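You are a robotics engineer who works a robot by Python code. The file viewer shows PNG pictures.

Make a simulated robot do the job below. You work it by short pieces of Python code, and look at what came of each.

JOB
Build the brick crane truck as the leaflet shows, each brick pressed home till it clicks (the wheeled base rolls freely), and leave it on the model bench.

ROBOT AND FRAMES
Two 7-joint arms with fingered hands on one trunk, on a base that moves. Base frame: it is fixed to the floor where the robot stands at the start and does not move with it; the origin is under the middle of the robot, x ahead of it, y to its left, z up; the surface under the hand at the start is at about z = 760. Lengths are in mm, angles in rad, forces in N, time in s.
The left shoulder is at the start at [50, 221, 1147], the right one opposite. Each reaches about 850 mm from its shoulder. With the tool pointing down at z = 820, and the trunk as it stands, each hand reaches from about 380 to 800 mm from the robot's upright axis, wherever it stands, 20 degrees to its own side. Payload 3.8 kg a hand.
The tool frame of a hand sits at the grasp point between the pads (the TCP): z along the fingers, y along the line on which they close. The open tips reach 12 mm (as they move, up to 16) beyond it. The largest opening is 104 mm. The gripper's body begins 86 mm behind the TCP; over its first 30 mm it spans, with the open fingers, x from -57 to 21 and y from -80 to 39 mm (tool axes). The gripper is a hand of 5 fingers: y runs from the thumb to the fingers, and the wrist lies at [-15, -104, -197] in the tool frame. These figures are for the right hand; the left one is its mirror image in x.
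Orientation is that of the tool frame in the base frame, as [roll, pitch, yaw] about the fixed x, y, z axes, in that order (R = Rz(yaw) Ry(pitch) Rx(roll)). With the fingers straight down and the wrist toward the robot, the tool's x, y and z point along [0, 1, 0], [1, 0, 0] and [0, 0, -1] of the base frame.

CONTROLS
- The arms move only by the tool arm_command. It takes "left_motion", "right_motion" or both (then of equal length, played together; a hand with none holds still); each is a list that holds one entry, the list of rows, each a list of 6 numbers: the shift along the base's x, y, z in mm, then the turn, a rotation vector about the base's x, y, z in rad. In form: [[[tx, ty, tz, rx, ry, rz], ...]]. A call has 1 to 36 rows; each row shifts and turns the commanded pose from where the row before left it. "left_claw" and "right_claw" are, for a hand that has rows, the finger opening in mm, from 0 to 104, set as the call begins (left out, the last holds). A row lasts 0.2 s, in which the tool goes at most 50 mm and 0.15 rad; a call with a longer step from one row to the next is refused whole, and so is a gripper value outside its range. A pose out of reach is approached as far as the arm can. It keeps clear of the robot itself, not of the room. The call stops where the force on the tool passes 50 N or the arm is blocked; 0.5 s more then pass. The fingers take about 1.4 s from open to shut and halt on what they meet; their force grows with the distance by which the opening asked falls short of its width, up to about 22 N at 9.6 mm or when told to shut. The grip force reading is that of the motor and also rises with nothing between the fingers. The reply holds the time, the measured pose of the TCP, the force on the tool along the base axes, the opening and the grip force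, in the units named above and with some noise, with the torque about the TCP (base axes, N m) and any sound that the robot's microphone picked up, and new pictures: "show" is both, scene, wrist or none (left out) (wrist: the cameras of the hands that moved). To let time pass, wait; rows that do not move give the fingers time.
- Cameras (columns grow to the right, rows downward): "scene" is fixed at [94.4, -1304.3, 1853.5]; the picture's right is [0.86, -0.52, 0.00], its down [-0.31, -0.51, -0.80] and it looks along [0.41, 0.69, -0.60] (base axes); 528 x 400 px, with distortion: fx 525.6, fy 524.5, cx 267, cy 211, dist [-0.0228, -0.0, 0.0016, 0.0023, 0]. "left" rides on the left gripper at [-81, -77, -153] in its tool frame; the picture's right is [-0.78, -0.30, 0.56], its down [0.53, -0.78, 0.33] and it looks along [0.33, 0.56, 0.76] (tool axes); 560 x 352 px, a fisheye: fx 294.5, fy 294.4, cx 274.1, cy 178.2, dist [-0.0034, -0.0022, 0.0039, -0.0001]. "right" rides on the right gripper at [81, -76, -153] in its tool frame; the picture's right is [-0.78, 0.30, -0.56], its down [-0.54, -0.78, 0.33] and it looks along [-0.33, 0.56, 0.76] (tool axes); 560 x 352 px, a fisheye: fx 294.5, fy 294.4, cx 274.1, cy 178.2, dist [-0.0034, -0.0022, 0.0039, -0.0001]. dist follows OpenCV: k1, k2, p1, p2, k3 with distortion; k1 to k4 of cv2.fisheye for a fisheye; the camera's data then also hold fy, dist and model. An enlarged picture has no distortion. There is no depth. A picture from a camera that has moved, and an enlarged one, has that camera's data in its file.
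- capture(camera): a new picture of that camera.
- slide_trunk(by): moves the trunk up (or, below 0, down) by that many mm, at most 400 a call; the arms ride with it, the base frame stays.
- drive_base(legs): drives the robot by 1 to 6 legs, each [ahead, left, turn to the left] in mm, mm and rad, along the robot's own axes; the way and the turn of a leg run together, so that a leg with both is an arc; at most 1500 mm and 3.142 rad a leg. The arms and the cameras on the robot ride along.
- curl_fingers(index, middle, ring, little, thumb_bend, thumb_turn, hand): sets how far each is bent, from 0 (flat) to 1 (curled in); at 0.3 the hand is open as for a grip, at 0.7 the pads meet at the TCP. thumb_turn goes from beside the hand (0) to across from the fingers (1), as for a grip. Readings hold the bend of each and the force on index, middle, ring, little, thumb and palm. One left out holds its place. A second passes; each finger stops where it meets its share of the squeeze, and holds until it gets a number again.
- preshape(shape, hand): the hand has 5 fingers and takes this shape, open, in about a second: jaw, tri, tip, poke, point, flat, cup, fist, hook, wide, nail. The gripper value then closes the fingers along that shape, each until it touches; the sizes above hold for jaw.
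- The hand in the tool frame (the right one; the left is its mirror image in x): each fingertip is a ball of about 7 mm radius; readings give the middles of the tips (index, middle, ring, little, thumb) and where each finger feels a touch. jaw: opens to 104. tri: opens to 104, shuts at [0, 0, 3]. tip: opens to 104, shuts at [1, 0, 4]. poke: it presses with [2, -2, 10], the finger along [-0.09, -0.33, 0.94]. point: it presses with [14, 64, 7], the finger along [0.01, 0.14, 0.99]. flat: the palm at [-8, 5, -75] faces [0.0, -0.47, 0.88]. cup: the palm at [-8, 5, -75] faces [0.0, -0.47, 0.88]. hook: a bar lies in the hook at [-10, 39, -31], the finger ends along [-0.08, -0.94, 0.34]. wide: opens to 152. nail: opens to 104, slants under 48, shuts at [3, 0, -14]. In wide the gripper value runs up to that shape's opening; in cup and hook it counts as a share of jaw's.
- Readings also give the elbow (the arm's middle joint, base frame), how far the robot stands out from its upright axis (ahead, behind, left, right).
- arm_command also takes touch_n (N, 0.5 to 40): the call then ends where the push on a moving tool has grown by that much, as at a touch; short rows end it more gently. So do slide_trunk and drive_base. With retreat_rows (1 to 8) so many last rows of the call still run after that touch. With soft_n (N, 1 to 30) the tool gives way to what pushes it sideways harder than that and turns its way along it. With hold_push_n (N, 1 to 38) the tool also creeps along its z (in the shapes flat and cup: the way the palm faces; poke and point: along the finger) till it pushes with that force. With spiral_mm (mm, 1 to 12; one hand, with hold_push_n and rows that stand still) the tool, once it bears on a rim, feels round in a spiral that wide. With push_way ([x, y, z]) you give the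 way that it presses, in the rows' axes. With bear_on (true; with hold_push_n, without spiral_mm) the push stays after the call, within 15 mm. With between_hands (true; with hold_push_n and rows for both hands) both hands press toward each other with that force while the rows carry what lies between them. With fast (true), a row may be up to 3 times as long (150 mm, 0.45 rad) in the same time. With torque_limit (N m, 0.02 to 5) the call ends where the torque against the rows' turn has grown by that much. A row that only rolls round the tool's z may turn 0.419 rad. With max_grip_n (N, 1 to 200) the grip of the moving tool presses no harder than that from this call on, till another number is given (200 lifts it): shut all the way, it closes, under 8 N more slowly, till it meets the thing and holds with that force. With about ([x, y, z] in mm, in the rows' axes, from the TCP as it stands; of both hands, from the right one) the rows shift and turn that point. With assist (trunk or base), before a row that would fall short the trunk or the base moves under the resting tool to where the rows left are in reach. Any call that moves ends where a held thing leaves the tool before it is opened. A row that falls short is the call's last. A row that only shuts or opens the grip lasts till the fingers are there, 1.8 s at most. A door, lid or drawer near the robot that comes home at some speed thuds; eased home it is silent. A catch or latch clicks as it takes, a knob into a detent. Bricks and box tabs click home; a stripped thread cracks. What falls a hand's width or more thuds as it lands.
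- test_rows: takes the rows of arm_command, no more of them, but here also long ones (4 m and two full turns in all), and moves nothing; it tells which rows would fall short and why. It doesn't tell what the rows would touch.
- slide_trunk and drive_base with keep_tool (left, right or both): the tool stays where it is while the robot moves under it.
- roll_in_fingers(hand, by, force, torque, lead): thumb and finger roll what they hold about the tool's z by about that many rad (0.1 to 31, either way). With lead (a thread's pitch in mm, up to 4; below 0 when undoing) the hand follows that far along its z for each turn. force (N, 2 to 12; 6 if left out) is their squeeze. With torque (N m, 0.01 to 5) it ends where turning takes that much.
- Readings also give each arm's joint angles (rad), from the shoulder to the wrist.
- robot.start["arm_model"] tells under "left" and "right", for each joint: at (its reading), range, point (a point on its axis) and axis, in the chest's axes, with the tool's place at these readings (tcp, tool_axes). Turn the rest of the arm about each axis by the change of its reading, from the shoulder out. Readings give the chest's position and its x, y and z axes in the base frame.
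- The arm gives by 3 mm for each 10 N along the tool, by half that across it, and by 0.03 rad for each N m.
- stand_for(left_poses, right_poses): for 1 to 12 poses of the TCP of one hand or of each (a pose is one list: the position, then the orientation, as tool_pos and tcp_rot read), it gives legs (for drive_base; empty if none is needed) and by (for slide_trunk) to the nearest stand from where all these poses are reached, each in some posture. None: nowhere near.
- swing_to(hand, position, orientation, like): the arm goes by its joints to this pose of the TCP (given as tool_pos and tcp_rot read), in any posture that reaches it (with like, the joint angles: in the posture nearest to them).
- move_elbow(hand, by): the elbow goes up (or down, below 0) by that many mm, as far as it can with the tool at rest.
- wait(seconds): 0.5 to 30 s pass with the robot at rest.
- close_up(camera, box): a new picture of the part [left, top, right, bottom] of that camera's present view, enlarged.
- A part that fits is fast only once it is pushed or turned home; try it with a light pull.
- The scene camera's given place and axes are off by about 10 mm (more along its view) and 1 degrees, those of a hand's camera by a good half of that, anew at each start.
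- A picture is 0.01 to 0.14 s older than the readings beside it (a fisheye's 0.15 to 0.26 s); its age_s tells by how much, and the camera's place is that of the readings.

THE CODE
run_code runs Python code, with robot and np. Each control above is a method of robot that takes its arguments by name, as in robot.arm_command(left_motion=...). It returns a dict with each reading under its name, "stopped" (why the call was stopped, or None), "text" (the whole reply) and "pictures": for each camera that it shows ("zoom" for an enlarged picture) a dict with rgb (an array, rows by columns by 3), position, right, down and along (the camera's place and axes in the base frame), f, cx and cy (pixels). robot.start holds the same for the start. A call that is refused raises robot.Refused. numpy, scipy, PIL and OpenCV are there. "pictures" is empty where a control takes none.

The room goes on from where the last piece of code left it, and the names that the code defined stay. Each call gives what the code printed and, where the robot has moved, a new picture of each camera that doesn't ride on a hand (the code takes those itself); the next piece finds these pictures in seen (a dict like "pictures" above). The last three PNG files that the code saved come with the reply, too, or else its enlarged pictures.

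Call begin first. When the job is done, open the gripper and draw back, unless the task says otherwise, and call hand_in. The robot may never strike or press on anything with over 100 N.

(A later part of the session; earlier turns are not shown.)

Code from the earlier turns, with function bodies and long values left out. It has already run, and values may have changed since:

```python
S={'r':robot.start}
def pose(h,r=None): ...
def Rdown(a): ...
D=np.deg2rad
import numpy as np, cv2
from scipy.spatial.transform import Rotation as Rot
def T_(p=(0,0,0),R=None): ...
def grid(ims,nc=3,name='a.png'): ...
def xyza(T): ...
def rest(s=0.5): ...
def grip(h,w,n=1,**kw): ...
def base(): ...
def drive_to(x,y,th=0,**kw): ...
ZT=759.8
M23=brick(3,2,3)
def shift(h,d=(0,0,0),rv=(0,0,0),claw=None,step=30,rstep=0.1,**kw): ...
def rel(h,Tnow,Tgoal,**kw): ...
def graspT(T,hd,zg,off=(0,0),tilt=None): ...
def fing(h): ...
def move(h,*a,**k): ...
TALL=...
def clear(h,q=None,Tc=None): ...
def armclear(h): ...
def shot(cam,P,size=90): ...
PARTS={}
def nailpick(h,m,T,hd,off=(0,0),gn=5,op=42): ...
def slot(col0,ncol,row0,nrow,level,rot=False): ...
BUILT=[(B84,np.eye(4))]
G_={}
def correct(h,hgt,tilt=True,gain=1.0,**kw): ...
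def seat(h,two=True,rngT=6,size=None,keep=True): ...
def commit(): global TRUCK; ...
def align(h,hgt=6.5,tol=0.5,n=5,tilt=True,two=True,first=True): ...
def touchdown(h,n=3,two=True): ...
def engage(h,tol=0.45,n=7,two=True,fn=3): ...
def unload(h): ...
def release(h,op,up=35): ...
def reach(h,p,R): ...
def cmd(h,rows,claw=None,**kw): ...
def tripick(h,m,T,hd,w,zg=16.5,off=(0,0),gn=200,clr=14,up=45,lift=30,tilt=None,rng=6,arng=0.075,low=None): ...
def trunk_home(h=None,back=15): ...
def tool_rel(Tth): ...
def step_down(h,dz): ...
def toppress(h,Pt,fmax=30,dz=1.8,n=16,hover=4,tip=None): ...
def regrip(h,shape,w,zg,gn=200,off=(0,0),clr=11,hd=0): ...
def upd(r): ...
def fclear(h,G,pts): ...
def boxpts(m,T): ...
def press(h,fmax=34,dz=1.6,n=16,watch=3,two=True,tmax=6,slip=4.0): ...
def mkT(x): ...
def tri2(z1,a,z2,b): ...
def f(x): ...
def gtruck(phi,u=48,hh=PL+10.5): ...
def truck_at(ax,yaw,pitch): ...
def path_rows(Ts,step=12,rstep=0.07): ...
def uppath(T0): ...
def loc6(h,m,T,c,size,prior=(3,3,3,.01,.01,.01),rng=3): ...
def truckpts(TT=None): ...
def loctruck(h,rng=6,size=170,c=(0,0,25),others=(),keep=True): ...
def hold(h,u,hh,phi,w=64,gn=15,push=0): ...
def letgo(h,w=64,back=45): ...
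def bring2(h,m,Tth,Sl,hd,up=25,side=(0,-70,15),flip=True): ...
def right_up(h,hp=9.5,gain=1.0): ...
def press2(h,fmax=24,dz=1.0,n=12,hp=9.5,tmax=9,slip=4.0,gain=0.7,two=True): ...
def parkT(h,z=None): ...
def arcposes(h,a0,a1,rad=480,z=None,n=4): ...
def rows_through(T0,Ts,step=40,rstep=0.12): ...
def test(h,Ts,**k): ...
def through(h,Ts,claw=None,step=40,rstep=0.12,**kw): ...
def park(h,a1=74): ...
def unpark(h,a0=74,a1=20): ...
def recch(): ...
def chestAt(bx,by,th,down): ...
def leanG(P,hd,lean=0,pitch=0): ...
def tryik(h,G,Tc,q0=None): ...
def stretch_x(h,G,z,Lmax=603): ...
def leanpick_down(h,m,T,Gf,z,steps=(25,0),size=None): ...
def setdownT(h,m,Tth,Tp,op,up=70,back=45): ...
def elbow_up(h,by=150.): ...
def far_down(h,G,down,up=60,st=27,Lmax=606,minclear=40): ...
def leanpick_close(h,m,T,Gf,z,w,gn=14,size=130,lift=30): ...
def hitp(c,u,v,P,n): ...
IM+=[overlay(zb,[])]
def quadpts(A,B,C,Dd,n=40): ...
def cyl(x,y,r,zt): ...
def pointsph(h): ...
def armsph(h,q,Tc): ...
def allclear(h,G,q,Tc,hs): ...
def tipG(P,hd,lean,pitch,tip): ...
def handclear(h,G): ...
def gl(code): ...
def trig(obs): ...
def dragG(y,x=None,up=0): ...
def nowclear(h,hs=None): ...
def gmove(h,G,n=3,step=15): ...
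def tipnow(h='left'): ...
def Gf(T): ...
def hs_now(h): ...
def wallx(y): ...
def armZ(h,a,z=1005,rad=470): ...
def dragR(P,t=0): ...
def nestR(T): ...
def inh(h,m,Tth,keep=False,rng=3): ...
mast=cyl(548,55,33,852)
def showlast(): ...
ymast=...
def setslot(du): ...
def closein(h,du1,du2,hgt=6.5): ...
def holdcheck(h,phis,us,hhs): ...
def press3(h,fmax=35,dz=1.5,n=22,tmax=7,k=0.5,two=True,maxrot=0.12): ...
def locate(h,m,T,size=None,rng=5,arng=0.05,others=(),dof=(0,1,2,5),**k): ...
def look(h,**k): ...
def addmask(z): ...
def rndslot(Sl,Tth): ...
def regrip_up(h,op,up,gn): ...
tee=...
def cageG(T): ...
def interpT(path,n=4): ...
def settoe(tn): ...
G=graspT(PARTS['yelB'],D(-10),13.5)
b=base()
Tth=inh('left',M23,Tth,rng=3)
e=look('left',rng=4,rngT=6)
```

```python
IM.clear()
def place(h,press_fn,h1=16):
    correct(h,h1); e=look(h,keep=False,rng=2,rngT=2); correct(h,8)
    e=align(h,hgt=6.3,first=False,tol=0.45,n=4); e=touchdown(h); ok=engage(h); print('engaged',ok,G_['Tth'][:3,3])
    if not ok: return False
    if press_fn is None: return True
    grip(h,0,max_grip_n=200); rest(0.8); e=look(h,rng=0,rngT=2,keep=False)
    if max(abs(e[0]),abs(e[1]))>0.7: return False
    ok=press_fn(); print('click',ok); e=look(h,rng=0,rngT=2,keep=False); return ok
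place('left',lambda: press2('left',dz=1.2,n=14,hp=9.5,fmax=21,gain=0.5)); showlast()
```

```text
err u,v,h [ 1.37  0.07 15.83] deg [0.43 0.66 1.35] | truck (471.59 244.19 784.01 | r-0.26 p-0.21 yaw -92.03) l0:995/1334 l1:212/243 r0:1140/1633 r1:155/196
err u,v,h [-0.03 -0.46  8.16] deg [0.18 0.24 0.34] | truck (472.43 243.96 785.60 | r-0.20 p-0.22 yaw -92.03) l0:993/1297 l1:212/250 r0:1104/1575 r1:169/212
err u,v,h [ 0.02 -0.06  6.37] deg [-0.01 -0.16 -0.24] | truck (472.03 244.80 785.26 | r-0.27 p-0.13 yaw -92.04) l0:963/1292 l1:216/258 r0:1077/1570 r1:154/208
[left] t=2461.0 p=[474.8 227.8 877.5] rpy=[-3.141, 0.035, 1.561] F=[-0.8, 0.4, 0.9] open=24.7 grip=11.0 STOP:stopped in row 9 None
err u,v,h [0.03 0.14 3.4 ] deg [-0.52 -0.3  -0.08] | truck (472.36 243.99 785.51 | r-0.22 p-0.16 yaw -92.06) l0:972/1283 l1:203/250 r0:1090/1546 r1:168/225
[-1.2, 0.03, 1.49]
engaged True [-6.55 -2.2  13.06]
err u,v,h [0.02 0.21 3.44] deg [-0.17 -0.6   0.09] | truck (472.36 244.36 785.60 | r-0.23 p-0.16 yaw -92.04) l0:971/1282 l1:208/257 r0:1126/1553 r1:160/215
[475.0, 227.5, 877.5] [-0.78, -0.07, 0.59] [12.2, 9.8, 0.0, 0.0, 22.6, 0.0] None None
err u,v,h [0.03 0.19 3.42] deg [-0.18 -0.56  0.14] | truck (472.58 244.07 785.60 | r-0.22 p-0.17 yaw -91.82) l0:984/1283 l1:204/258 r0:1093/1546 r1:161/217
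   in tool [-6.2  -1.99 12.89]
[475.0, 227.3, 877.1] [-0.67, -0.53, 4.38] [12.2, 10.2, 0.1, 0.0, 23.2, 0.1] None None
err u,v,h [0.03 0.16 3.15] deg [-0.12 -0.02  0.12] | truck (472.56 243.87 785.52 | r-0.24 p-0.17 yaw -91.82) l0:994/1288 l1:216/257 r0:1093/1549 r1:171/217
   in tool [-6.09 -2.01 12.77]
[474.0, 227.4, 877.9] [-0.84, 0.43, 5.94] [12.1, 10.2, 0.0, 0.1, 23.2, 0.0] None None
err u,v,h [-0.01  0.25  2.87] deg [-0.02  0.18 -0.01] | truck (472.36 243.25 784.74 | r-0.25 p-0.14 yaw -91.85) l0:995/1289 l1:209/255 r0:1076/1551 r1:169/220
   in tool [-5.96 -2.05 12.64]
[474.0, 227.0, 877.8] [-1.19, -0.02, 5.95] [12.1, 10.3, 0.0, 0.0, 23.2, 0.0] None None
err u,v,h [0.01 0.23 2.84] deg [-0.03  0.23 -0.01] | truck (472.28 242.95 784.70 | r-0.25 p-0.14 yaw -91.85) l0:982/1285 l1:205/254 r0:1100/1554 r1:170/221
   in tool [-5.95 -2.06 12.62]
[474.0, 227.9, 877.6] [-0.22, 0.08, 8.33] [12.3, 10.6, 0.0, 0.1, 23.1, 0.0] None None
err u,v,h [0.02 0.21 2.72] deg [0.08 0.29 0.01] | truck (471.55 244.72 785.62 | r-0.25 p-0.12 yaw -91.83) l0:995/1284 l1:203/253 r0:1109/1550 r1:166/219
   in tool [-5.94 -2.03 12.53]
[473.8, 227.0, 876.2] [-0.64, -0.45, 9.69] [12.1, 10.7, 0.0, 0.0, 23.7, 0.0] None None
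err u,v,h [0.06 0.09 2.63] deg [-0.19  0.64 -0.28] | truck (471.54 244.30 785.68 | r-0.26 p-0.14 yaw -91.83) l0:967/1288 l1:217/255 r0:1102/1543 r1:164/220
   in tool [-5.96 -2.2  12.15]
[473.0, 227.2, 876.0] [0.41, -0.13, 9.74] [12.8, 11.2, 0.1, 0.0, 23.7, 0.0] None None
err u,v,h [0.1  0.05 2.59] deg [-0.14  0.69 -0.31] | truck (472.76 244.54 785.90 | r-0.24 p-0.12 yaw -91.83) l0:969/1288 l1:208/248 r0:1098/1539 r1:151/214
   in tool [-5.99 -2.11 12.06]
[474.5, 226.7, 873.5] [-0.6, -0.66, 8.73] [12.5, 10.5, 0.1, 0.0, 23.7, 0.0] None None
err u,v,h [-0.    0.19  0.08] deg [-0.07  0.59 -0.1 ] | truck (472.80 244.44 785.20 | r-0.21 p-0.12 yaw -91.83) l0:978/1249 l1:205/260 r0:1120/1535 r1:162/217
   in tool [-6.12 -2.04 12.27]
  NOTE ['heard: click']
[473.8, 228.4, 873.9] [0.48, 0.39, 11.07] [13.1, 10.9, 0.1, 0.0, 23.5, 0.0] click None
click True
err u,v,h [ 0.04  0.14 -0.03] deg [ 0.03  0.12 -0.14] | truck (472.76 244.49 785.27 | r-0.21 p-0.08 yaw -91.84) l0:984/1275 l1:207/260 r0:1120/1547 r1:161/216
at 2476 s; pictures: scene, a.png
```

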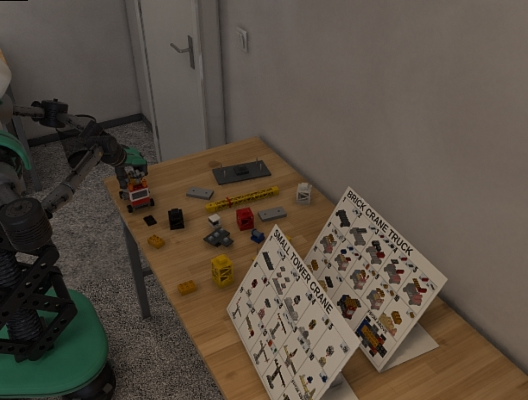

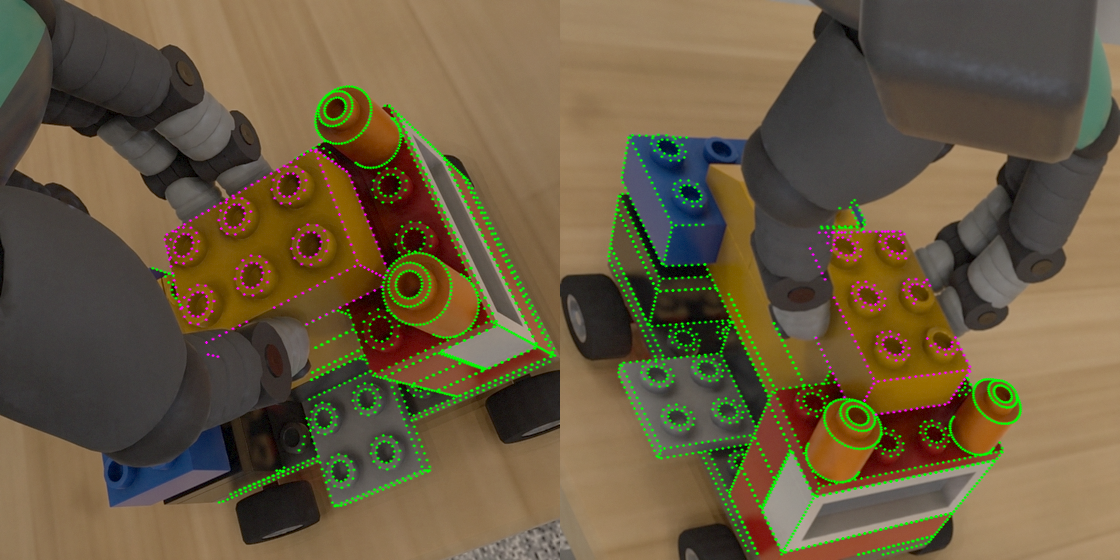

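```python
IM.clear()
release('left',44,up=45); e=seat('left')
if abs(e[2])<0.6: commit()
print(len(BUILT)); IM.clear(); TALL[-1]=(472,244,72,886)
shift('left',[25,130,10]); move('right',[470,0,940],Rdown(D(20)),quiet=True)
b=base(); drive_to(b[0]-32,b[1],b[2])
GV=G_['TT']@gtruck(D(-40),-150,120); gmove('left',GV,n=4,step=25); loctruck('left',rng=8,c=(0,0,50),keep=False)
upd(robot.preshape(shape='tri',hand='right'))
G=graspT(PARTS['yelA'],D(20),13.3,(8,0)); print('mast',round(fclear('right',G,mast)))
Tth=tripick('right',M23,PARTS['yelA'],D(20),32,zg=13.3,off=(8,0),gn=11,clr=14,lift=30)
grid(IM,3)
```

```text
seat u,v,h [-0.02  0.09 -0.14] deg [-0.14  0.14 -0.07] | truck (471.96 243.15 785.26 | r-0.27 p-0.15 yaw -91.87) l0:1135/1555 l1:222/268 r0:1195/1711 r1:206/276
18
drive [-24.1, 275.7, 0.01] None [561.0, 382.0, 469.0, 580.0]
truck (470.43 245.19 785.68 | r0.00 p0.00 yaw -91.91) 1660 2279
mast 12
seen (445.28 -14.37 758.87 | r0.00 p0.00 yaw -69.93) 248 263
seen (446.41 -13.06 758.38 | r0.00 p0.00 yaw -70.01) 230 270
to go [  0.1   -0.89 -24.02]
off by [ 0.35 -0.47  1.12]
open 25.6 grip 11.4 ff [6.0, 5.1, 0.0, 0.0, 12.6, 0.0] tips [[9.3, 17.5, 3.5], [-9.0, 17.8, 3.9], [0.8, -22.8, 2.8]] F [-1.9, 0.2, 3.2]
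open 25.6 grip 11.2 ff [5.4, 5.3, 0.0, 0.0, 10.7, 0.1] tips [[9.3, 17.5, 3.5], [-9.0, 17.8, 3.9], [0.8, -22.8, 2.8]] F [0.6, -0.7, -0.2] [[9.1, 14.0, 3.7], [-9.1, 13.6, 4.7], None, None, [0.6, -18.0, 3.0]]
held (447.17 -13.46 787.40 | r-0.39 p-0.10 yaw -70.29) | in tool [-9.53 -1.6  12.46] 110 133 [0.119, 0.163, 0.239, 0.003, 0.003, 0.002]
at 2504 s; pictures: scene, a.png
```

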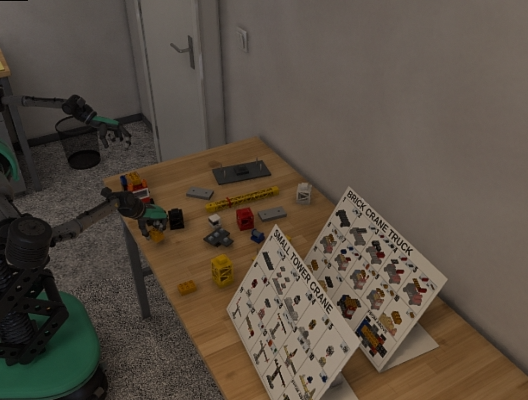

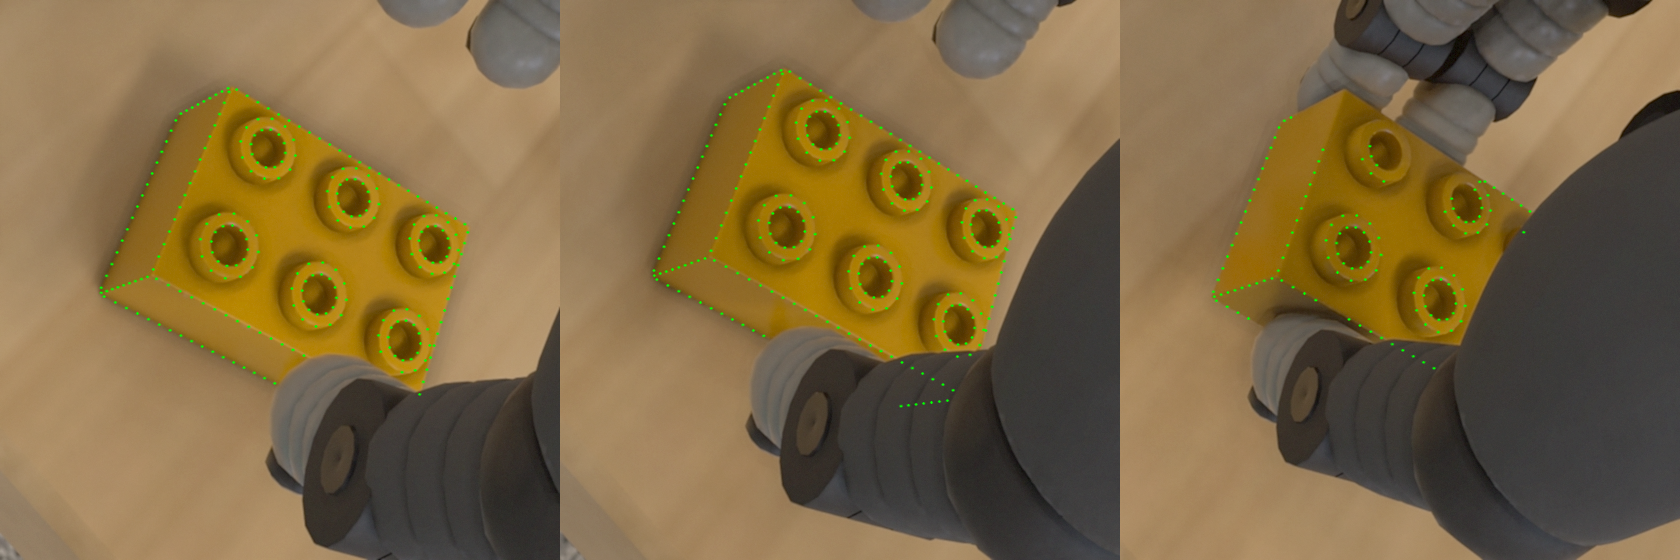

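```python
IM.clear()
through('right',[T_([440,-10,880],Rdown(D(15))),T_([455,60,935],Rdown(D(5)))],step=35); Tth=inh('right',M23,Tth,rng=3)
bring2('right',M23,Tth,slot(5,3,1,2,14),0,up=20,side=(0,-40,22))
e=look('right',rng=4,rngT=5,keep=False); print(G_['Tth'][:3,3])
place('right',lambda: press2('right',dz=1.2,n=14,hp=9.5,fmax=19,gain=0.5),h1=13); showlast()
```

```text
in tool [-9.21 -1.91 11.94] deg [ 179.5    0.  -179.5] 116 133 [5.4, 5.2, 0.0, 0.1, 10.7, 0.0] 25.6
[right] t=2511.1 p=[471.4 213.5 911.4] rpy=[3.137, 0.002, 1.549] F=[0.8, 0.4, 0.5] open=25.3 grip=11.0
{'leaf': (406, 'elbow'), 'wall': (551, 'hand'), 'tall': (49, 'hand'), 'bench': (191, 'elbow')} [1.107, 0.599, -1.037, 2.07, 0.557, -1.698, 1.141]
err u,v,h [ 1.43 -2.35 19.26] deg [ 0.12 -0.19 -0.05] | truck (471.15 245.47 785.70 | r-0.19 p0.11 yaw -91.77) r0:612/945 r1:118/132 l0:833/1301 l1:171/214
[-9.27 -1.92 12.01]
err u,v,h [-0.32  0.17 12.51] deg [-0.29 -0.04  0.02] | truck (472.57 245.31 785.49 | r-0.25 p0.14 yaw -91.85) r0:581/907 r1:117/130 l0:819/1276 l1:174/210
err u,v,h [-0.99 -0.71  8.28] deg [-0.31 -0.08  0.07] | truck (471.68 245.30 785.51 | r-0.25 p0.11 yaw -91.89) r0:566/867 r1:116/131 l0:785/1202 l1:180/215
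err u,v,h [0.82 0.01 6.39] deg [0.3  0.09 0.04] | truck (472.74 244.68 786.61 | r-0.26 p0.09 yaw -91.87) r0:529/866 r1:117/131 l0:772/1192 l1:179/215
err u,v,h [1.   0.1  6.27] deg [0.32 0.11 0.03] | truck (472.57 244.98 786.49 | r-0.25 p0.10 yaw -91.87) r0:520/845 r1:117/132 l0:773/1191 l1:179/215
err u,v,h [-0.59 -1.18  6.38] deg [-0.19 -0.11 -0.42] | truck (471.99 245.08 785.34 | r-0.24 p0.13 yaw -91.86) r0:564/860 r1:116/132 l0:773/1186 l1:181/212
[right] t=2519.6 p=[473.8 214.7 896.8] rpy=[-3.138, 0.0, 1.547] F=[-1.0, -0.2, 0.2] open=25.1 grip=10.8 STOP:stopped in row 9 None
err u,v,h [0.18 0.01 3.81] deg [-0.2  -0.83 -0.16] | truck (471.61 245.56 785.28 | r-0.38 p0.17 yaw -91.84) r0:561/858 r1:118/131 l0:788/1188 l1:177/213
[-1.32, -0.51, 1.34]
engaged True [-9.44 -2.14 11.66]
err u,v,h [ 0.13 -0.02  3.92] deg [ 0.11 -0.99 -0.25] | truck (471.19 245.53 785.22 | r-0.44 p0.15 yaw -91.84) r0:560/863 r1:116/130 l0:778/1189 l1:175/207
[474.2, 214.6, 894.8] [-0.22, -0.22, 2.49] [10.5, 10.4, 0.1, 0.1, 21.5, 0.0] None None
err u,v,h [ 0.04 -0.08  3.97] deg [ 0.23 -0.96 -0.35] | truck (470.74 243.61 786.83 | r-0.32 p0.12 yaw -91.84) r0:555/868 r1:113/130 l0:760/1171 l1:175/211
   in tool [-9.3  -2.55 11.31]
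[473.6, 214.9, 897.0] [0.14, 0.14, 3.2] [11.7, 11.2, 0.0, 0.0, 23.0, 0.0] None None
err u,v,h [ 0.15 -0.07  3.89] deg [ 0.08 -1.14 -0.29] | truck (471.69 245.42 785.12 | r-0.33 p0.19 yaw -91.87) r0:562/851 r1:114/128 l0:768/1163 l1:175/213
   in tool [-9.62 -2.33 11.12]
[473.7, 215.0, 896.8] [-0.75, -0.17, 4.94] [11.7, 11.0, 0.0, 0.0, 23.2, 0.1] None None
err u,v,h [ 0.18 -0.04  3.75] deg [-0.06 -1.18 -0.3 ] | truck (471.61 245.58 785.17 | r-0.33 p0.18 yaw -91.87) r0:561/859 r1:113/127 l0:760/1177 l1:171/212
   in tool [-9.65 -2.38 11.  ]
[473.9, 216.0, 896.8] [-0.39, -0.11, 6.43] [11.7, 11.1, 0.1, 0.1, 23.4, 0.0] None None
err u,v,h [0.21 0.02 3.62] deg [ 0.25 -1.34 -0.14] | truck (472.14 246.33 785.63 | r-0.34 p0.16 yaw -91.83) r0:540/865 r1:112/126 l0:776/1173 l1:176/213
   in tool [-9.88 -2.38 10.77]
[474.7, 215.1, 895.4] [0.35, 0.02, 8.11] [12.0, 11.4, 0.0, 0.1, 23.4, 0.0] None None
err u,v,h [0.18 0.01 3.47] deg [ 0.28 -1.29 -0.05] | truck (471.51 244.00 785.03 | r-0.29 p0.08 yaw -91.79) r0:551/874 r1:110/124 l0:773/1177 l1:177/214
   in tool [-9.93 -2.34 10.71]
[474.0, 214.1, 894.3] [-0.98, 0.09, 8.24] [11.9, 11.3, 0.0, 0.0, 23.6, 0.1] None None
err u,v,h [0.29 0.09 3.3 ] deg [ 0.29 -1.38 -0.02] | truck (471.14 245.34 784.66 | r-0.29 p0.15 yaw -91.83) r0:548/856 r1:108/126 l0:756/1163 l1:179/214
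   in tool [-10.02  -2.28  10.73]
[474.3, 215.9, 894.5] [-0.73, -0.03, 9.0] [11.8, 11.9, 0.0, 0.0, 24.0, 0.0] None None
err u,v,h [0.37 0.12 2.99] deg [ 0.54 -2.68 -0.03] | truck (473.18 245.16 785.47 | r-0.30 p0.17 yaw -91.79) r0:557/856 r1:103/127 l0:758/1169 l1:178/214
   in tool [-10.28  -2.23  10.51]
  NOTE ['heard: click']
[474.2, 214.5, 891.7] [0.01, 0.03, 8.46] [12.3, 10.6, 0.0, 0.0, 22.6, 0.1] click None
click True
err u,v,h [ 0.01 -0.06  0.7 ] deg [ 0.02 -0.77  0.02] | truck (471.96 245.26 785.47 | r-0.24 p0.11 yaw -91.78) r0:530/825 r1:107/135 l0:762/1159 l1:179/228
at 2533 s; pictures: scene, a.png
```

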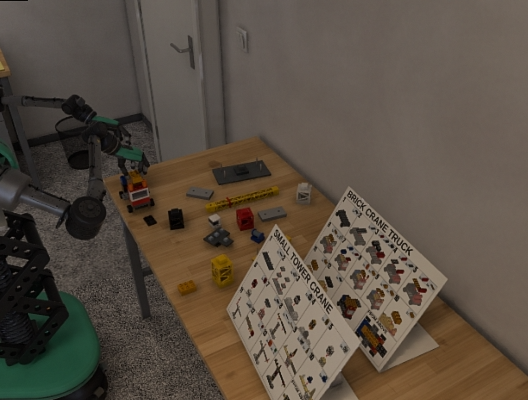

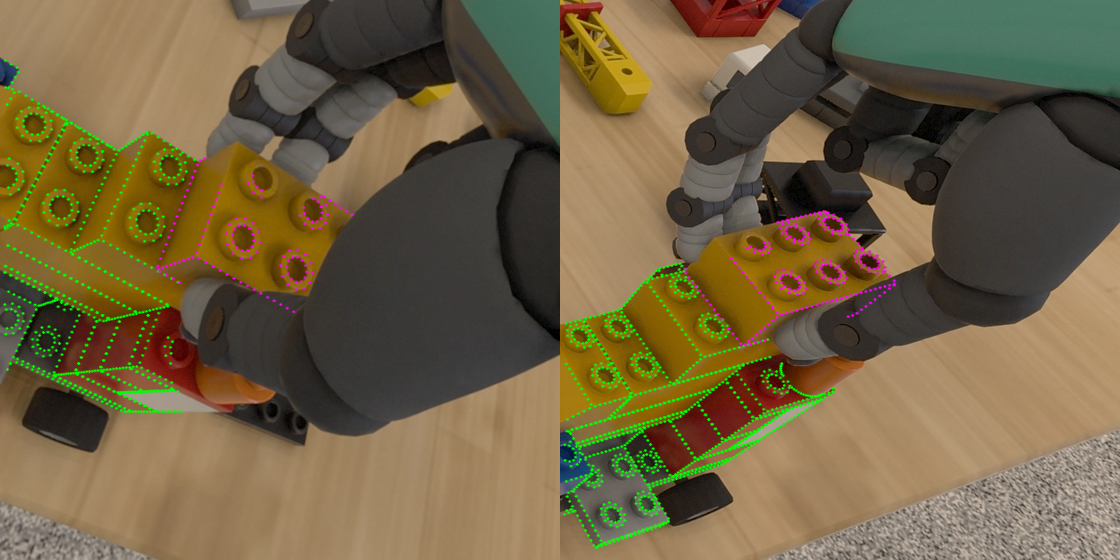

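```python
import inspect
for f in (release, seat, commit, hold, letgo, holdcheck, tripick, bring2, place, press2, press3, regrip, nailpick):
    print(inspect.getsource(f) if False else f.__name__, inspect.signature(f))
release('right',44,up=45)
print(seat('right'))
```

```text
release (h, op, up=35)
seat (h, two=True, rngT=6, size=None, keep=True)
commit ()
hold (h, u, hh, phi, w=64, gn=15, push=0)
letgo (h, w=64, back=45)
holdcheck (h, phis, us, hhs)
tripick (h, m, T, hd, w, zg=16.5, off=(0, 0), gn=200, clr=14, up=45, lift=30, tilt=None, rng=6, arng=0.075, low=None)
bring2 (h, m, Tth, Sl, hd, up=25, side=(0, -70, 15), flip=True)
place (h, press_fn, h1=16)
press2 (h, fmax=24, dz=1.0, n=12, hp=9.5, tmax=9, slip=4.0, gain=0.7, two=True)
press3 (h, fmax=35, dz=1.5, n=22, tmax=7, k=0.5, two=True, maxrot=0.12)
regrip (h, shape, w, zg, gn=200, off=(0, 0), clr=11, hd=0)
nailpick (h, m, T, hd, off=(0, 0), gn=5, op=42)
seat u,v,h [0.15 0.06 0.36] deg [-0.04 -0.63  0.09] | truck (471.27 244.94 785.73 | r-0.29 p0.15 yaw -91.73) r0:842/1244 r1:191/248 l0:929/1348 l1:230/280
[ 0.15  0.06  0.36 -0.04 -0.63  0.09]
at 2541 s; pictures: scene, 4242_zoom.png, 4243_zoom.png
```

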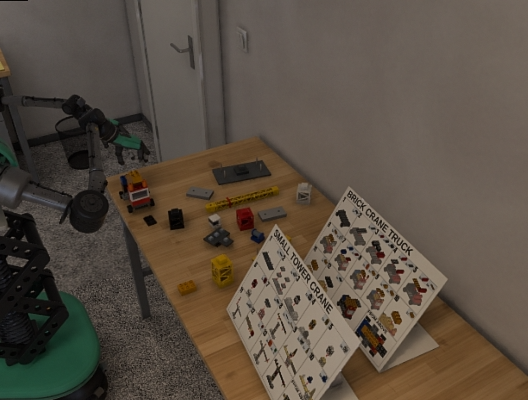

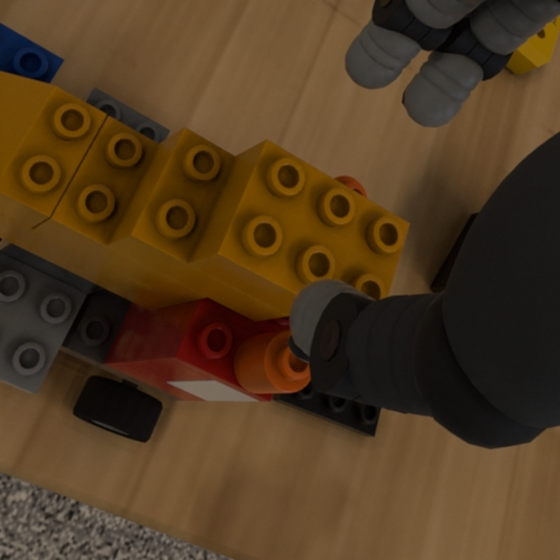

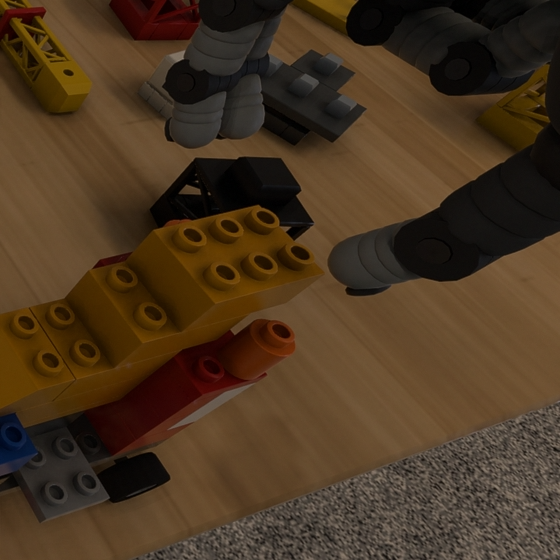

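```python
commit(); print(len(BUILT), TALL)
r=robot.close_up(camera='scene',box=[340,270,420,350])
from PIL import Image
Image.fromarray(r['pictures']['zoom']['rgb']).save('leaf_end.png')
print({k:xyza(v) for k,v in PARTS.items()})
print(G_.keys())
```

```text
19 [(552, -276, 33, 853), (548, 55, 35, 852), (775, -75, 35, 852), (995, -52, 35, 852), (698, -400, 25, 860), (660, -110, 55, 815), (900, 230, 80, 800), (735, -250, 25, 815), (512, -190, 34, 803), (472, 244, 72, 886)]
{'grey': '(810.03 361.11 760.24 | r0.00 p0.00 yaw 172.01)', 'yelB': '(700.25 285.87 760.13 | r0.00 p0.00 yaw 79.82)', 'red24': '(467.35 361.35 759.25 | r0.00 p0.00 yaw -179.14)', 'red14far': '(1032.59 166.47 759.16 | r0.00 p0.00 yaw -106.17)', 'yel24': '(546.52 373.90 758.30 | r0.00 p0.00 yaw -64.84)', 'win': '(507.69 -184.54 759.81 | r0.00 p0.00 yaw 96.36)', 'yelC': '(444.95 -258.76 757.73 | r0.00 p0.00 yaw -2.46)', 'orA': '(439.06 46.23 758.67 | r0.00 p0.00 yaw 44.82)', 'orB': '(437.60 -336.51 759.60 | r0.00 p0.00 yaw 52.25)', 'yelA': '(445.58 -12.90 759.74 | r0.00 p0.00 yaw -69.99)', 'yel26': '(591.84 388.16 759.74 | r0.00 p0.00 yaw -25.54)', 'blue': '(449.67 420.66 759.00 | r0.00 p0.00 yaw 179.73)', 'redpl': '(618.50 294.53 758.46 | r0.00 p0.00 yaw 92.10)', 'red14': '(550.06 219.68 758.27 | r0.00 p0.00 yaw -59.27)', 'yelF': '(629.05 385.54 760.67 | r0.00 p0.00 yaw -79.88)', 'red14b': '(602.53 219.32 758.99 | r0.00 p0.00 yaw -165.16)', 'blk23': '(472.33 111.62 759.61 | r0.00 p0.00 yaw -88.39)', 'slope': '(505.29 -158.64 758.12 | r0.00 p0.00 yaw -136.66)'}
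dict_keys(['TT', 'm', 'Tth', 'slot', 'TTraw', 'TH', 'e', 'ps', 'hold'])
at 2541 s; pictures: leaf_end.png
```

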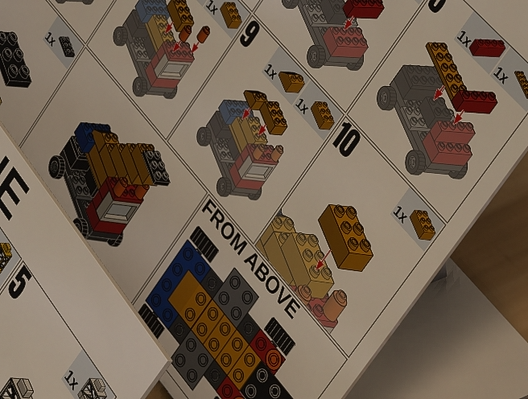

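```python
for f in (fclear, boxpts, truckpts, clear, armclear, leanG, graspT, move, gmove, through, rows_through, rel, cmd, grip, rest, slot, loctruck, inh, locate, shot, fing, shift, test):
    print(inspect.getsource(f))
for b in BUILT: print(type(b), [ (xyza(x) if isinstance(x,np.ndarray) and x.shape==(4,4) else (x.get('name') if isinstance(x,dict) else type(x))) for x in b])
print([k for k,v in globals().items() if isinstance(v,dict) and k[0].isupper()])
```

```text
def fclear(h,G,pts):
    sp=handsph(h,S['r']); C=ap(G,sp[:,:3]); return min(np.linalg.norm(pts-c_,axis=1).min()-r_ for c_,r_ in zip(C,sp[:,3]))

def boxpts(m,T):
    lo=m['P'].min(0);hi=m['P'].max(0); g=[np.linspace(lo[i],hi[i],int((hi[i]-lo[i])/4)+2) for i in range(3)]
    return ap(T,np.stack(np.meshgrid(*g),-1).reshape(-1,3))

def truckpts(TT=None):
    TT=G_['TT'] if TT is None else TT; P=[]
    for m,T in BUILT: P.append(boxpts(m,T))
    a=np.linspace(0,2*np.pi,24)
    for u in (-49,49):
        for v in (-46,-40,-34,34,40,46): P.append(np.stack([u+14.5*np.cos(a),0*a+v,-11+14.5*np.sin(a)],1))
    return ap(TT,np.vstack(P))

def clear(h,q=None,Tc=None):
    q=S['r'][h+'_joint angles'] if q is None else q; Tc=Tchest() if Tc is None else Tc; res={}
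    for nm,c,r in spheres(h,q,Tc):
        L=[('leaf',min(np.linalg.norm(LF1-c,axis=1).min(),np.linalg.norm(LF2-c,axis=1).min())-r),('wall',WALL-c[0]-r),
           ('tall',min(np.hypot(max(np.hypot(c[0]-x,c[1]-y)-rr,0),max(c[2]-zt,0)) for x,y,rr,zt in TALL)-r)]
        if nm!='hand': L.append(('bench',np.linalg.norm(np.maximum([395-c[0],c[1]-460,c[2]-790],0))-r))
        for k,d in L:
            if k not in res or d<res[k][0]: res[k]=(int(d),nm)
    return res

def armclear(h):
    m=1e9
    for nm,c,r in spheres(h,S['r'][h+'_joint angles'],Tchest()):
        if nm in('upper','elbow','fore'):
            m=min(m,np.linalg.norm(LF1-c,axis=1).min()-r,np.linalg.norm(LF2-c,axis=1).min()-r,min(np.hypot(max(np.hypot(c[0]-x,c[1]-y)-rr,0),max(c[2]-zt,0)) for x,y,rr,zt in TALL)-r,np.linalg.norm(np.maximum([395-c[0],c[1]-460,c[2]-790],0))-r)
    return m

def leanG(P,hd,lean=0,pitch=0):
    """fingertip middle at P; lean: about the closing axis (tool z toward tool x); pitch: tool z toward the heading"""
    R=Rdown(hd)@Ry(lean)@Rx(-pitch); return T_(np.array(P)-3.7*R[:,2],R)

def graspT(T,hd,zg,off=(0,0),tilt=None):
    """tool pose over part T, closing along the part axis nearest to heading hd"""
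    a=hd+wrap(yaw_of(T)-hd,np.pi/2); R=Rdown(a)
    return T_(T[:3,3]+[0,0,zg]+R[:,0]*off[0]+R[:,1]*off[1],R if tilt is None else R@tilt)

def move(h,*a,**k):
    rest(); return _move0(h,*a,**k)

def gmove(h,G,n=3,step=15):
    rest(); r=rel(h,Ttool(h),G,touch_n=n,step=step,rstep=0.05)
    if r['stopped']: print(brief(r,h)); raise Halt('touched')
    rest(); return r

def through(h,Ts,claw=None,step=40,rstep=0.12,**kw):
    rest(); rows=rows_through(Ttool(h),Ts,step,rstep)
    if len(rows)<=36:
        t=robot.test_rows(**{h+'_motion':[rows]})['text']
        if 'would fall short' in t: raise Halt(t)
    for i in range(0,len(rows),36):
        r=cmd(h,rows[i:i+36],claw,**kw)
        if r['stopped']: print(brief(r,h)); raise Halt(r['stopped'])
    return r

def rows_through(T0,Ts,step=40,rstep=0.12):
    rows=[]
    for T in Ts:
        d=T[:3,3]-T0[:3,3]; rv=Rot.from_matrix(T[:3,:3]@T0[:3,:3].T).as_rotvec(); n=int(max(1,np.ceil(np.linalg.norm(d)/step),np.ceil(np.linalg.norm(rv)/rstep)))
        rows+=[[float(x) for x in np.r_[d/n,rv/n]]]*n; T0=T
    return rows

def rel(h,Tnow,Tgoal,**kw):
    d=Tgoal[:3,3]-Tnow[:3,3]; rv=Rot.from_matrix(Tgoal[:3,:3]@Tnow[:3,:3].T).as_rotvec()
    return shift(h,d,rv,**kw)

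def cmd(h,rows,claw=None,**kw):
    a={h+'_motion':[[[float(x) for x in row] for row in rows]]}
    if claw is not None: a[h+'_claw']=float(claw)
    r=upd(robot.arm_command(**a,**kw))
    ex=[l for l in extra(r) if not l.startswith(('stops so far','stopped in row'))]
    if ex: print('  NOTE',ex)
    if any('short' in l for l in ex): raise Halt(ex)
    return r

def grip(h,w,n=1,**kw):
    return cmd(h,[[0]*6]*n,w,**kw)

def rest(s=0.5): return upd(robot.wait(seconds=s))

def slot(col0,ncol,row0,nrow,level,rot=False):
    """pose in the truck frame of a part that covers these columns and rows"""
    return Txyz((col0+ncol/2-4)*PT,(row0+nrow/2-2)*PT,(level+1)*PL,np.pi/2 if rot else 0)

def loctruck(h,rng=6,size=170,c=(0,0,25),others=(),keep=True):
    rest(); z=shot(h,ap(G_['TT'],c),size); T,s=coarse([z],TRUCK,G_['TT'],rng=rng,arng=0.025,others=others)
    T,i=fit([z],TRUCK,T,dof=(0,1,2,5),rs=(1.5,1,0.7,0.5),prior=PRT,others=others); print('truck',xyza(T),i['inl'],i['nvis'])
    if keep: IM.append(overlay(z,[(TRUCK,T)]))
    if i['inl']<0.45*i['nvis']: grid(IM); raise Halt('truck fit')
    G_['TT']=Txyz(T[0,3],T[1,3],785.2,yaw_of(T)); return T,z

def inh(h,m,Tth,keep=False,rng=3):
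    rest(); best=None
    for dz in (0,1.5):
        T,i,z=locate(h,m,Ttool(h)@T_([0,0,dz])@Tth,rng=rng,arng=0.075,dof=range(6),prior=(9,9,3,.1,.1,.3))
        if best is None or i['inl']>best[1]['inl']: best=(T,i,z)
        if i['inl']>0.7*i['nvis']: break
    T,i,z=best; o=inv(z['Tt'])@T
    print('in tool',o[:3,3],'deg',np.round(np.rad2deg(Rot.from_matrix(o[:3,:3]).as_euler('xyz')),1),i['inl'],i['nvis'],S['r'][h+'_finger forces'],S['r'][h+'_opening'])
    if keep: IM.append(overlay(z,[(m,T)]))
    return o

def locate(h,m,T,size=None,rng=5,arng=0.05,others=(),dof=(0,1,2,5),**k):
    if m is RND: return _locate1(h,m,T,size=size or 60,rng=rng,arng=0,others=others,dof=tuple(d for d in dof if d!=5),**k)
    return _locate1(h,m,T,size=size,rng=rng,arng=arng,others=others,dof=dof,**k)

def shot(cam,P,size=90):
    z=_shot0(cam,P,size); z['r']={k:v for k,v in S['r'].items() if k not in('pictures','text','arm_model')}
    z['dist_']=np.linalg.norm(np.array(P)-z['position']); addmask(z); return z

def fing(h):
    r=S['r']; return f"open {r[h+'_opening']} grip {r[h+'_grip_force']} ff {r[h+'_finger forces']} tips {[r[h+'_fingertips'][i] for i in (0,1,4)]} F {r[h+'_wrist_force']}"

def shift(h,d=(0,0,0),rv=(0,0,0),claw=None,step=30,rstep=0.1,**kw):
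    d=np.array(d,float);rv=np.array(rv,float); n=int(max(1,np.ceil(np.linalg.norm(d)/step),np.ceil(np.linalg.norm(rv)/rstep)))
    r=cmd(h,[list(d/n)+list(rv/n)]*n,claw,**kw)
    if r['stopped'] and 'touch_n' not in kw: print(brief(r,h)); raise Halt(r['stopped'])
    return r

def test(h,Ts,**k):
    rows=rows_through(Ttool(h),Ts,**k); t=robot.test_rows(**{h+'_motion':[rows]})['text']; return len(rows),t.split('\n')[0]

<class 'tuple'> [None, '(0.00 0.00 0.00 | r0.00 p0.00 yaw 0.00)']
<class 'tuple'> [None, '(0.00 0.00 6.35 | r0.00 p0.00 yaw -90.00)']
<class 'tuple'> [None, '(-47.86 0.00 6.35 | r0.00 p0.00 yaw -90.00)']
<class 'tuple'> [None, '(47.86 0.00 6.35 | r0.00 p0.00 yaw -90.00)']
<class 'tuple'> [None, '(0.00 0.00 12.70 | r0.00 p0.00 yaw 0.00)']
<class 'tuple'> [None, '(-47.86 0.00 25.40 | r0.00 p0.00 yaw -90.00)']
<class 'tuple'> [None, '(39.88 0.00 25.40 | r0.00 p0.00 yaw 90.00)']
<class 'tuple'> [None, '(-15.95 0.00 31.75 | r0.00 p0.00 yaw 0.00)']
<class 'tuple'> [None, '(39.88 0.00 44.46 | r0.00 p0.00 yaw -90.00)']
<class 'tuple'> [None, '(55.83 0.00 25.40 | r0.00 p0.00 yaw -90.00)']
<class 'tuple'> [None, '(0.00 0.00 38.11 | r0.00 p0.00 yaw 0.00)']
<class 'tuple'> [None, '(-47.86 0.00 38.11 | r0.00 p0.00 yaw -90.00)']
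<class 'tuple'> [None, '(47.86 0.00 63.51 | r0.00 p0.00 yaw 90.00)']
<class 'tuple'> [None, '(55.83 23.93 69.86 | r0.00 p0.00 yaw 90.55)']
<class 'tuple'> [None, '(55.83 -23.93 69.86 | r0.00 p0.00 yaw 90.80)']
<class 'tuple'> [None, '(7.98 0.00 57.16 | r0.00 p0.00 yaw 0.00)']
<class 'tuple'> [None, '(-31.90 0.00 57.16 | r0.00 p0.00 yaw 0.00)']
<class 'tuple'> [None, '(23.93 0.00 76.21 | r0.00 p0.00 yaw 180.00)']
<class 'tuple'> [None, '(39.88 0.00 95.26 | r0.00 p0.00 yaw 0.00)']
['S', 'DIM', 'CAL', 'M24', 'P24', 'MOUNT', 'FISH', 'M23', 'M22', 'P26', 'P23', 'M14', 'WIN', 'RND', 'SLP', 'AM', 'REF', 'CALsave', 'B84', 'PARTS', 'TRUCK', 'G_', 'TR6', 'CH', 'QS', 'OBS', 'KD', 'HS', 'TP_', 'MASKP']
at 2541 s; pictures: none, as the robot has not moved
```

```python
TALL[-1]=(472,244,72,906)
print(fing('left'), S['r']['left_fingertips'], S['r']['left_shape'])
grip('left',48); rest(); print(S['r']['left_fingertips'])
holdcheck('left',(-40,-50,-58),(14,18,22),(92,96,100))
```

```text
open 45.0 grip 0.0 ff [0.0, 0.1, 0.1, 0.0, 0.1, 0.0] tips [[-7.5, 28.5, 4.9], [9.7, 29.8, 3.9], [0.7, -30.3, 1.8]] F [0.2, 0.3, 0.2] [[-7.5, 28.5, 4.9], [9.7, 29.8, 3.9], [25.1, -7.4, -56.1], [36.5, -8.2, -62.1], [0.7, -30.3, 1.8]] tri
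[[-9.3, 31.3, 4.0], [8.8, 30.5, 4.4], [25.1, -7.4, -56.1], [36.5, -8.2, -62.1], [0.6, -31.3, 2.1]]
-40 14 92 [(np.float64(5.0), [13.0, -30.0, 93.0]), (np.float64(10.1), [-4.0, -30.0, 112.0]), (np.float64(29.0), [-11.0, 33.0, 136.0])]
-40 14 96 [(np.float64(5.1), [13.0, -30.0, 97.0]), (np.float64(13.0), [-4.0, -30.0, 116.0]), (np.float64(31.1), [-11.0, 33.0, 140.0])]
-40 14 100 [(np.float64(5.1), [13.0, -30.0, 101.0]), (np.float64(13.9), [5.0, 33.0, 125.0]), (np.float64(33.4), [-11.0, 33.0, 144.0])]
-40 18 92 [(np.float64(5.0), [17.0, -30.0, 93.0]), (np.float64(9.8), [0.0, -30.0, 112.0]), (np.float64(26.1), [-7.0, 33.0, 136.0])]
-40 18 96 [(np.float64(5.1), [17.0, -30.0, 97.0]), (np.float64(11.2), [9.0, 33.0, 121.0]), (np.float64(28.4), [-7.0, 33.0, 140.0])]
-40 18 100 [(np.float64(5.1), [17.0, -30.0, 101.0]), (np.float64(12.1), [9.0, 33.0, 125.0]), (np.float64(30.9), [-7.0, 33.0, 144.0])]
-40 22 92 [(np.float64(5.1), [21.0, -30.0, 93.0]), (np.float64(9.3), [4.0, -30.0, 112.0]), (np.float64(23.5), [-3.0, 33.0, 136.0])]
-40 22 96 [(np.float64(5.1), [21.0, -30.0, 97.0]), (np.float64(9.3), [4.0, -30.0, 116.0]), (np.float64(26.0), [-3.0, 33.0, 140.0])]
-40 22 100 [(np.float64(5.1), [21.0, -30.0, 101.0]), (np.float64(9.3), [4.0, -30.0, 120.0]), (np.float64(28.3), [-12.0, -30.0, 139.0])]
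-50 14 92 [(np.float64(5.0), [12.0, -30.0, 93.0]), (np.float64(9.1), [-7.0, -30.0, 109.0]), (np.float64(29.9), [-26.0, -30.0, 125.0])]
-50 14 96 [(np.float64(5.0), [12.0, -30.0, 97.0]), (np.float64(11.4), [-7.0, -30.0, 113.0]), (np.float64(32.6), [-29.0, 32.0, 121.0])]
-50 14 100 [(np.float64(5.0), [12.0, -30.0, 101.0]), (np.float64(14.1), [-10.0, 32.0, 109.0]), (np.float64(34.9), [-29.0, 32.0, 125.0])]
-50 18 92 [(np.float64(5.0), [16.0, -30.0, 93.0]), (np.float64(8.0), [-3.0, -30.0, 109.0]), (np.float64(27.4), [-22.0, -30.0, 125.0])]
-50 18 96 [(np.float64(5.0), [16.0, -30.0, 97.0]), (np.float64(10.4), [-3.0, -30.0, 113.0]), (np.float64(29.8), [-25.0, 32.0, 121.0])]
-50 18 100 [(np.float64(5.0), [16.0, -30.0, 101.0]), (np.float64(12.5), [-6.0, 32.0, 109.0]), (np.float64(32.2), [-25.0, 32.0, 125.0])]
-50 22 92 [(np.float64(5.0), [20.0, -30.0, 93.0]), (np.float64(7.7), [1.0, -30.0, 109.0]), (np.float64(24.8), [-21.0, 32.0, 117.0])]
-50 22 96 [(np.float64(5.0), [20.0, -30.0, 97.0]), (np.float64(9.9), [-2.0, 32.0, 105.0]), (np.float64(27.1), [-21.0, 32.0, 121.0])]
-50 22 100 [(np.float64(5.0), [20.0, -30.0, 101.0]), (np.float64(11.6), [-2.0, 32.0, 109.0]), (np.float64(29.7), [-21.0, 32.0, 125.0])]
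-58 14 92 [(np.float64(-0.7), [-49.0, 6.0, 88.0]), (np.float64(8.8), [-9.0, -30.0, 106.0]), (np.float64(26.9), [-32.0, 32.0, 111.0])]
-58 14 96 [(np.float64(3.2), [-49.0, 6.0, 92.0]), (np.float64(10.5), [-9.0, -30.0, 110.0]), (np.float64(30.4), [-32.0, 32.0, 115.0])]
-58 14 100 [(np.float64(5.0), [12.0, -30.0, 100.0]), (np.float64(12.9), [-9.0, -30.0, 114.0]), (np.float64(33.8), [-32.0, 32.0, 119.0])]
-58 18 92 [(np.float64(-0.7), [-46.0, 15.0, 89.0]), (np.float64(7.1), [-5.0, -30.0, 106.0]), (np.float64(26.5), [-26.0, -30.0, 119.0])]
-58 18 96 [(np.float64(3.2), [-46.0, 15.0, 93.0]), (np.float64(9.0), [-5.0, -30.0, 110.0]), (np.float64(28.9), [-26.0, -30.0, 123.0])]
-58 18 100 [(np.float64(5.0), [16.0, -30.0, 100.0]), (np.float64(11.5), [-7.0, 32.0, 105.0]), (np.float64(30.7), [-28.0, 32.0, 119.0])]
-58 22 92 [(np.float64(-0.7), [-41.0, 6.0, 88.0]), (np.float64(6.3), [-1.0, -30.0, 106.0]), (np.float64(23.7), [-22.0, -30.0, 119.0])]
-58 22 96 [(np.float64(3.2), [-41.0, 6.0, 92.0]), (np.float64(8.3), [-1.0, -30.0, 110.0]), (np.float64(25.8), [-24.0, 32.0, 115.0])]
-58 22 100 [(np.float64(5.0), [20.0, -30.0, 100.0]), (np.float64(10.3), [-3.0, 32.0, 105.0]), (np.float64(27.8), [-24.0, 32.0, 119.0])]
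at 2542 s; pictures: scene
```

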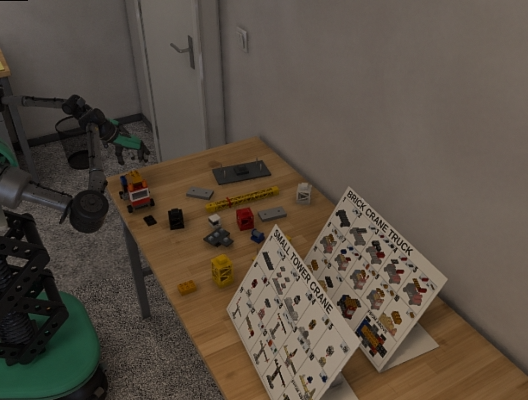

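```python
print(pose('right')[0], S['r']['right_joint angles'], clear('right'))
T=PARTS['yelC'].copy(); T[2,3]=ZT
for hd in (D(87),D(-92)):
    G=graspT(T,hd,13.3,(8,0))
    W=T_((430,-100,960),Rdown(hd/2))
    print(np.rad2deg(hd), xyza(G), fclear('right',G,ymast), fclear('right',G,tee))
    print(test('right',[T_((440,100,960),Rdown(0)),W,T_([0,0,110])@G,G]))
    print(robot.stand_for(right_poses=[list(map(float,G[:3,3]))+list(map(float,Rot.from_matrix(G[:3,:3]).as_euler('xyz')))]))
```

```text
[474.1 212.1 938.5] [1.136, 0.576, -0.986, 2.063, 0.599, -1.749, 1.112] {'leaf': (407, 'elbow'), 'wall': (548, 'hand'), 'tall': (54, 'hand'), 'bench': (192, 'elbow')}
87.0 (436.96 -258.42 773.10 | r-180.00 p0.00 yaw 177.54) 45.20431352530138 146.09333541207428
(20, 'every row is in reach')
{'stopped': None, 'text': 'legs: [[75.0, -75.0, 0.0]]\nby: -100.0', 'legs': [[75.0, -75.0, 0.0]], 'by': -100.0, 'pictures': {}}
-92.0 (452.94 -259.10 773.10 | r180.00 p0.00 yaw -2.46) 53.37305112670465 139.706497462464
(20, 'every row is in reach')
{'stopped': None, 'text': 'legs: []\nby: 0.0', 'legs': [], 'by': 0.0, 'pictures': {}}
at 2542 s; pictures: scene
```

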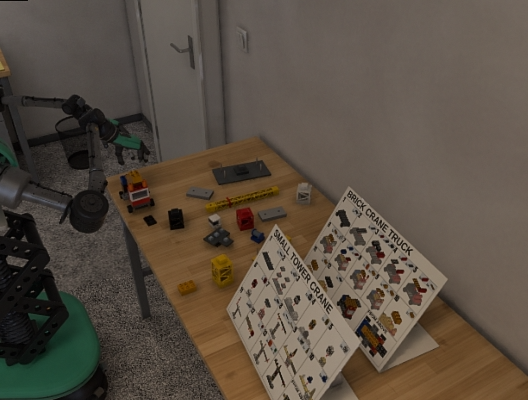

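```python
IM.clear()
shift('right',[0,0,30]); move('right',[440,20,985],Rdown(D(-10))); print(clear('right'))
T,z=loctruck('left',rng=6,c=(10,0,60),size=200)
Gh=G_['TT']@gtruck(D(-55),18,98)
print(test('left',[Gh@T_([0,0,-50]),Gh]))
T1=Gh@T_([0,0,-50]); move('left',T1[:3,3],T1[:3,:3],claw=48); print(clear('left'),S['r']['left_joint angles'])
T,z=loctruck('left',rng=4,c=(20,0,80),size=200)
grid(IM,2)
```

```text
[right] t=2544.5 p=[440.6  20.8 985. ] rpy=[3.139, 0.001, 1.401] F=[-0.2, 0.2, -0.7] open=43.1 grip=0.2
{'leaf': (422, 'hand'), 'wall': (584, 'hand'), 'tall': (171, 'hand'), 'bench': (301, 'wrist')}
truck (472.13 244.65 786.92 | r0.00 p0.00 yaw -91.70) 1590 2348
(6, 'every row is in reach')
[left] t=2546.9 p=[474.3 271.2 915. ] rpy=[3.138, 0.959, 1.54] F=[-0.2, 0.2, 0.6] open=48.1 grip=0.1
{'leaf': (705, 'hand'), 'wall': (547, 'hand'), 'tall': (-3, 'hand'), 'bench': (152, 'wrist')} [0.773, 0.819, -0.892, 2.046, 0.857, -0.653, 1.326]
truck (471.35 244.40 786.39 | r0.00 p0.00 yaw -91.64) 826 1148
at 2547 s; pictures: scene, a.png
```

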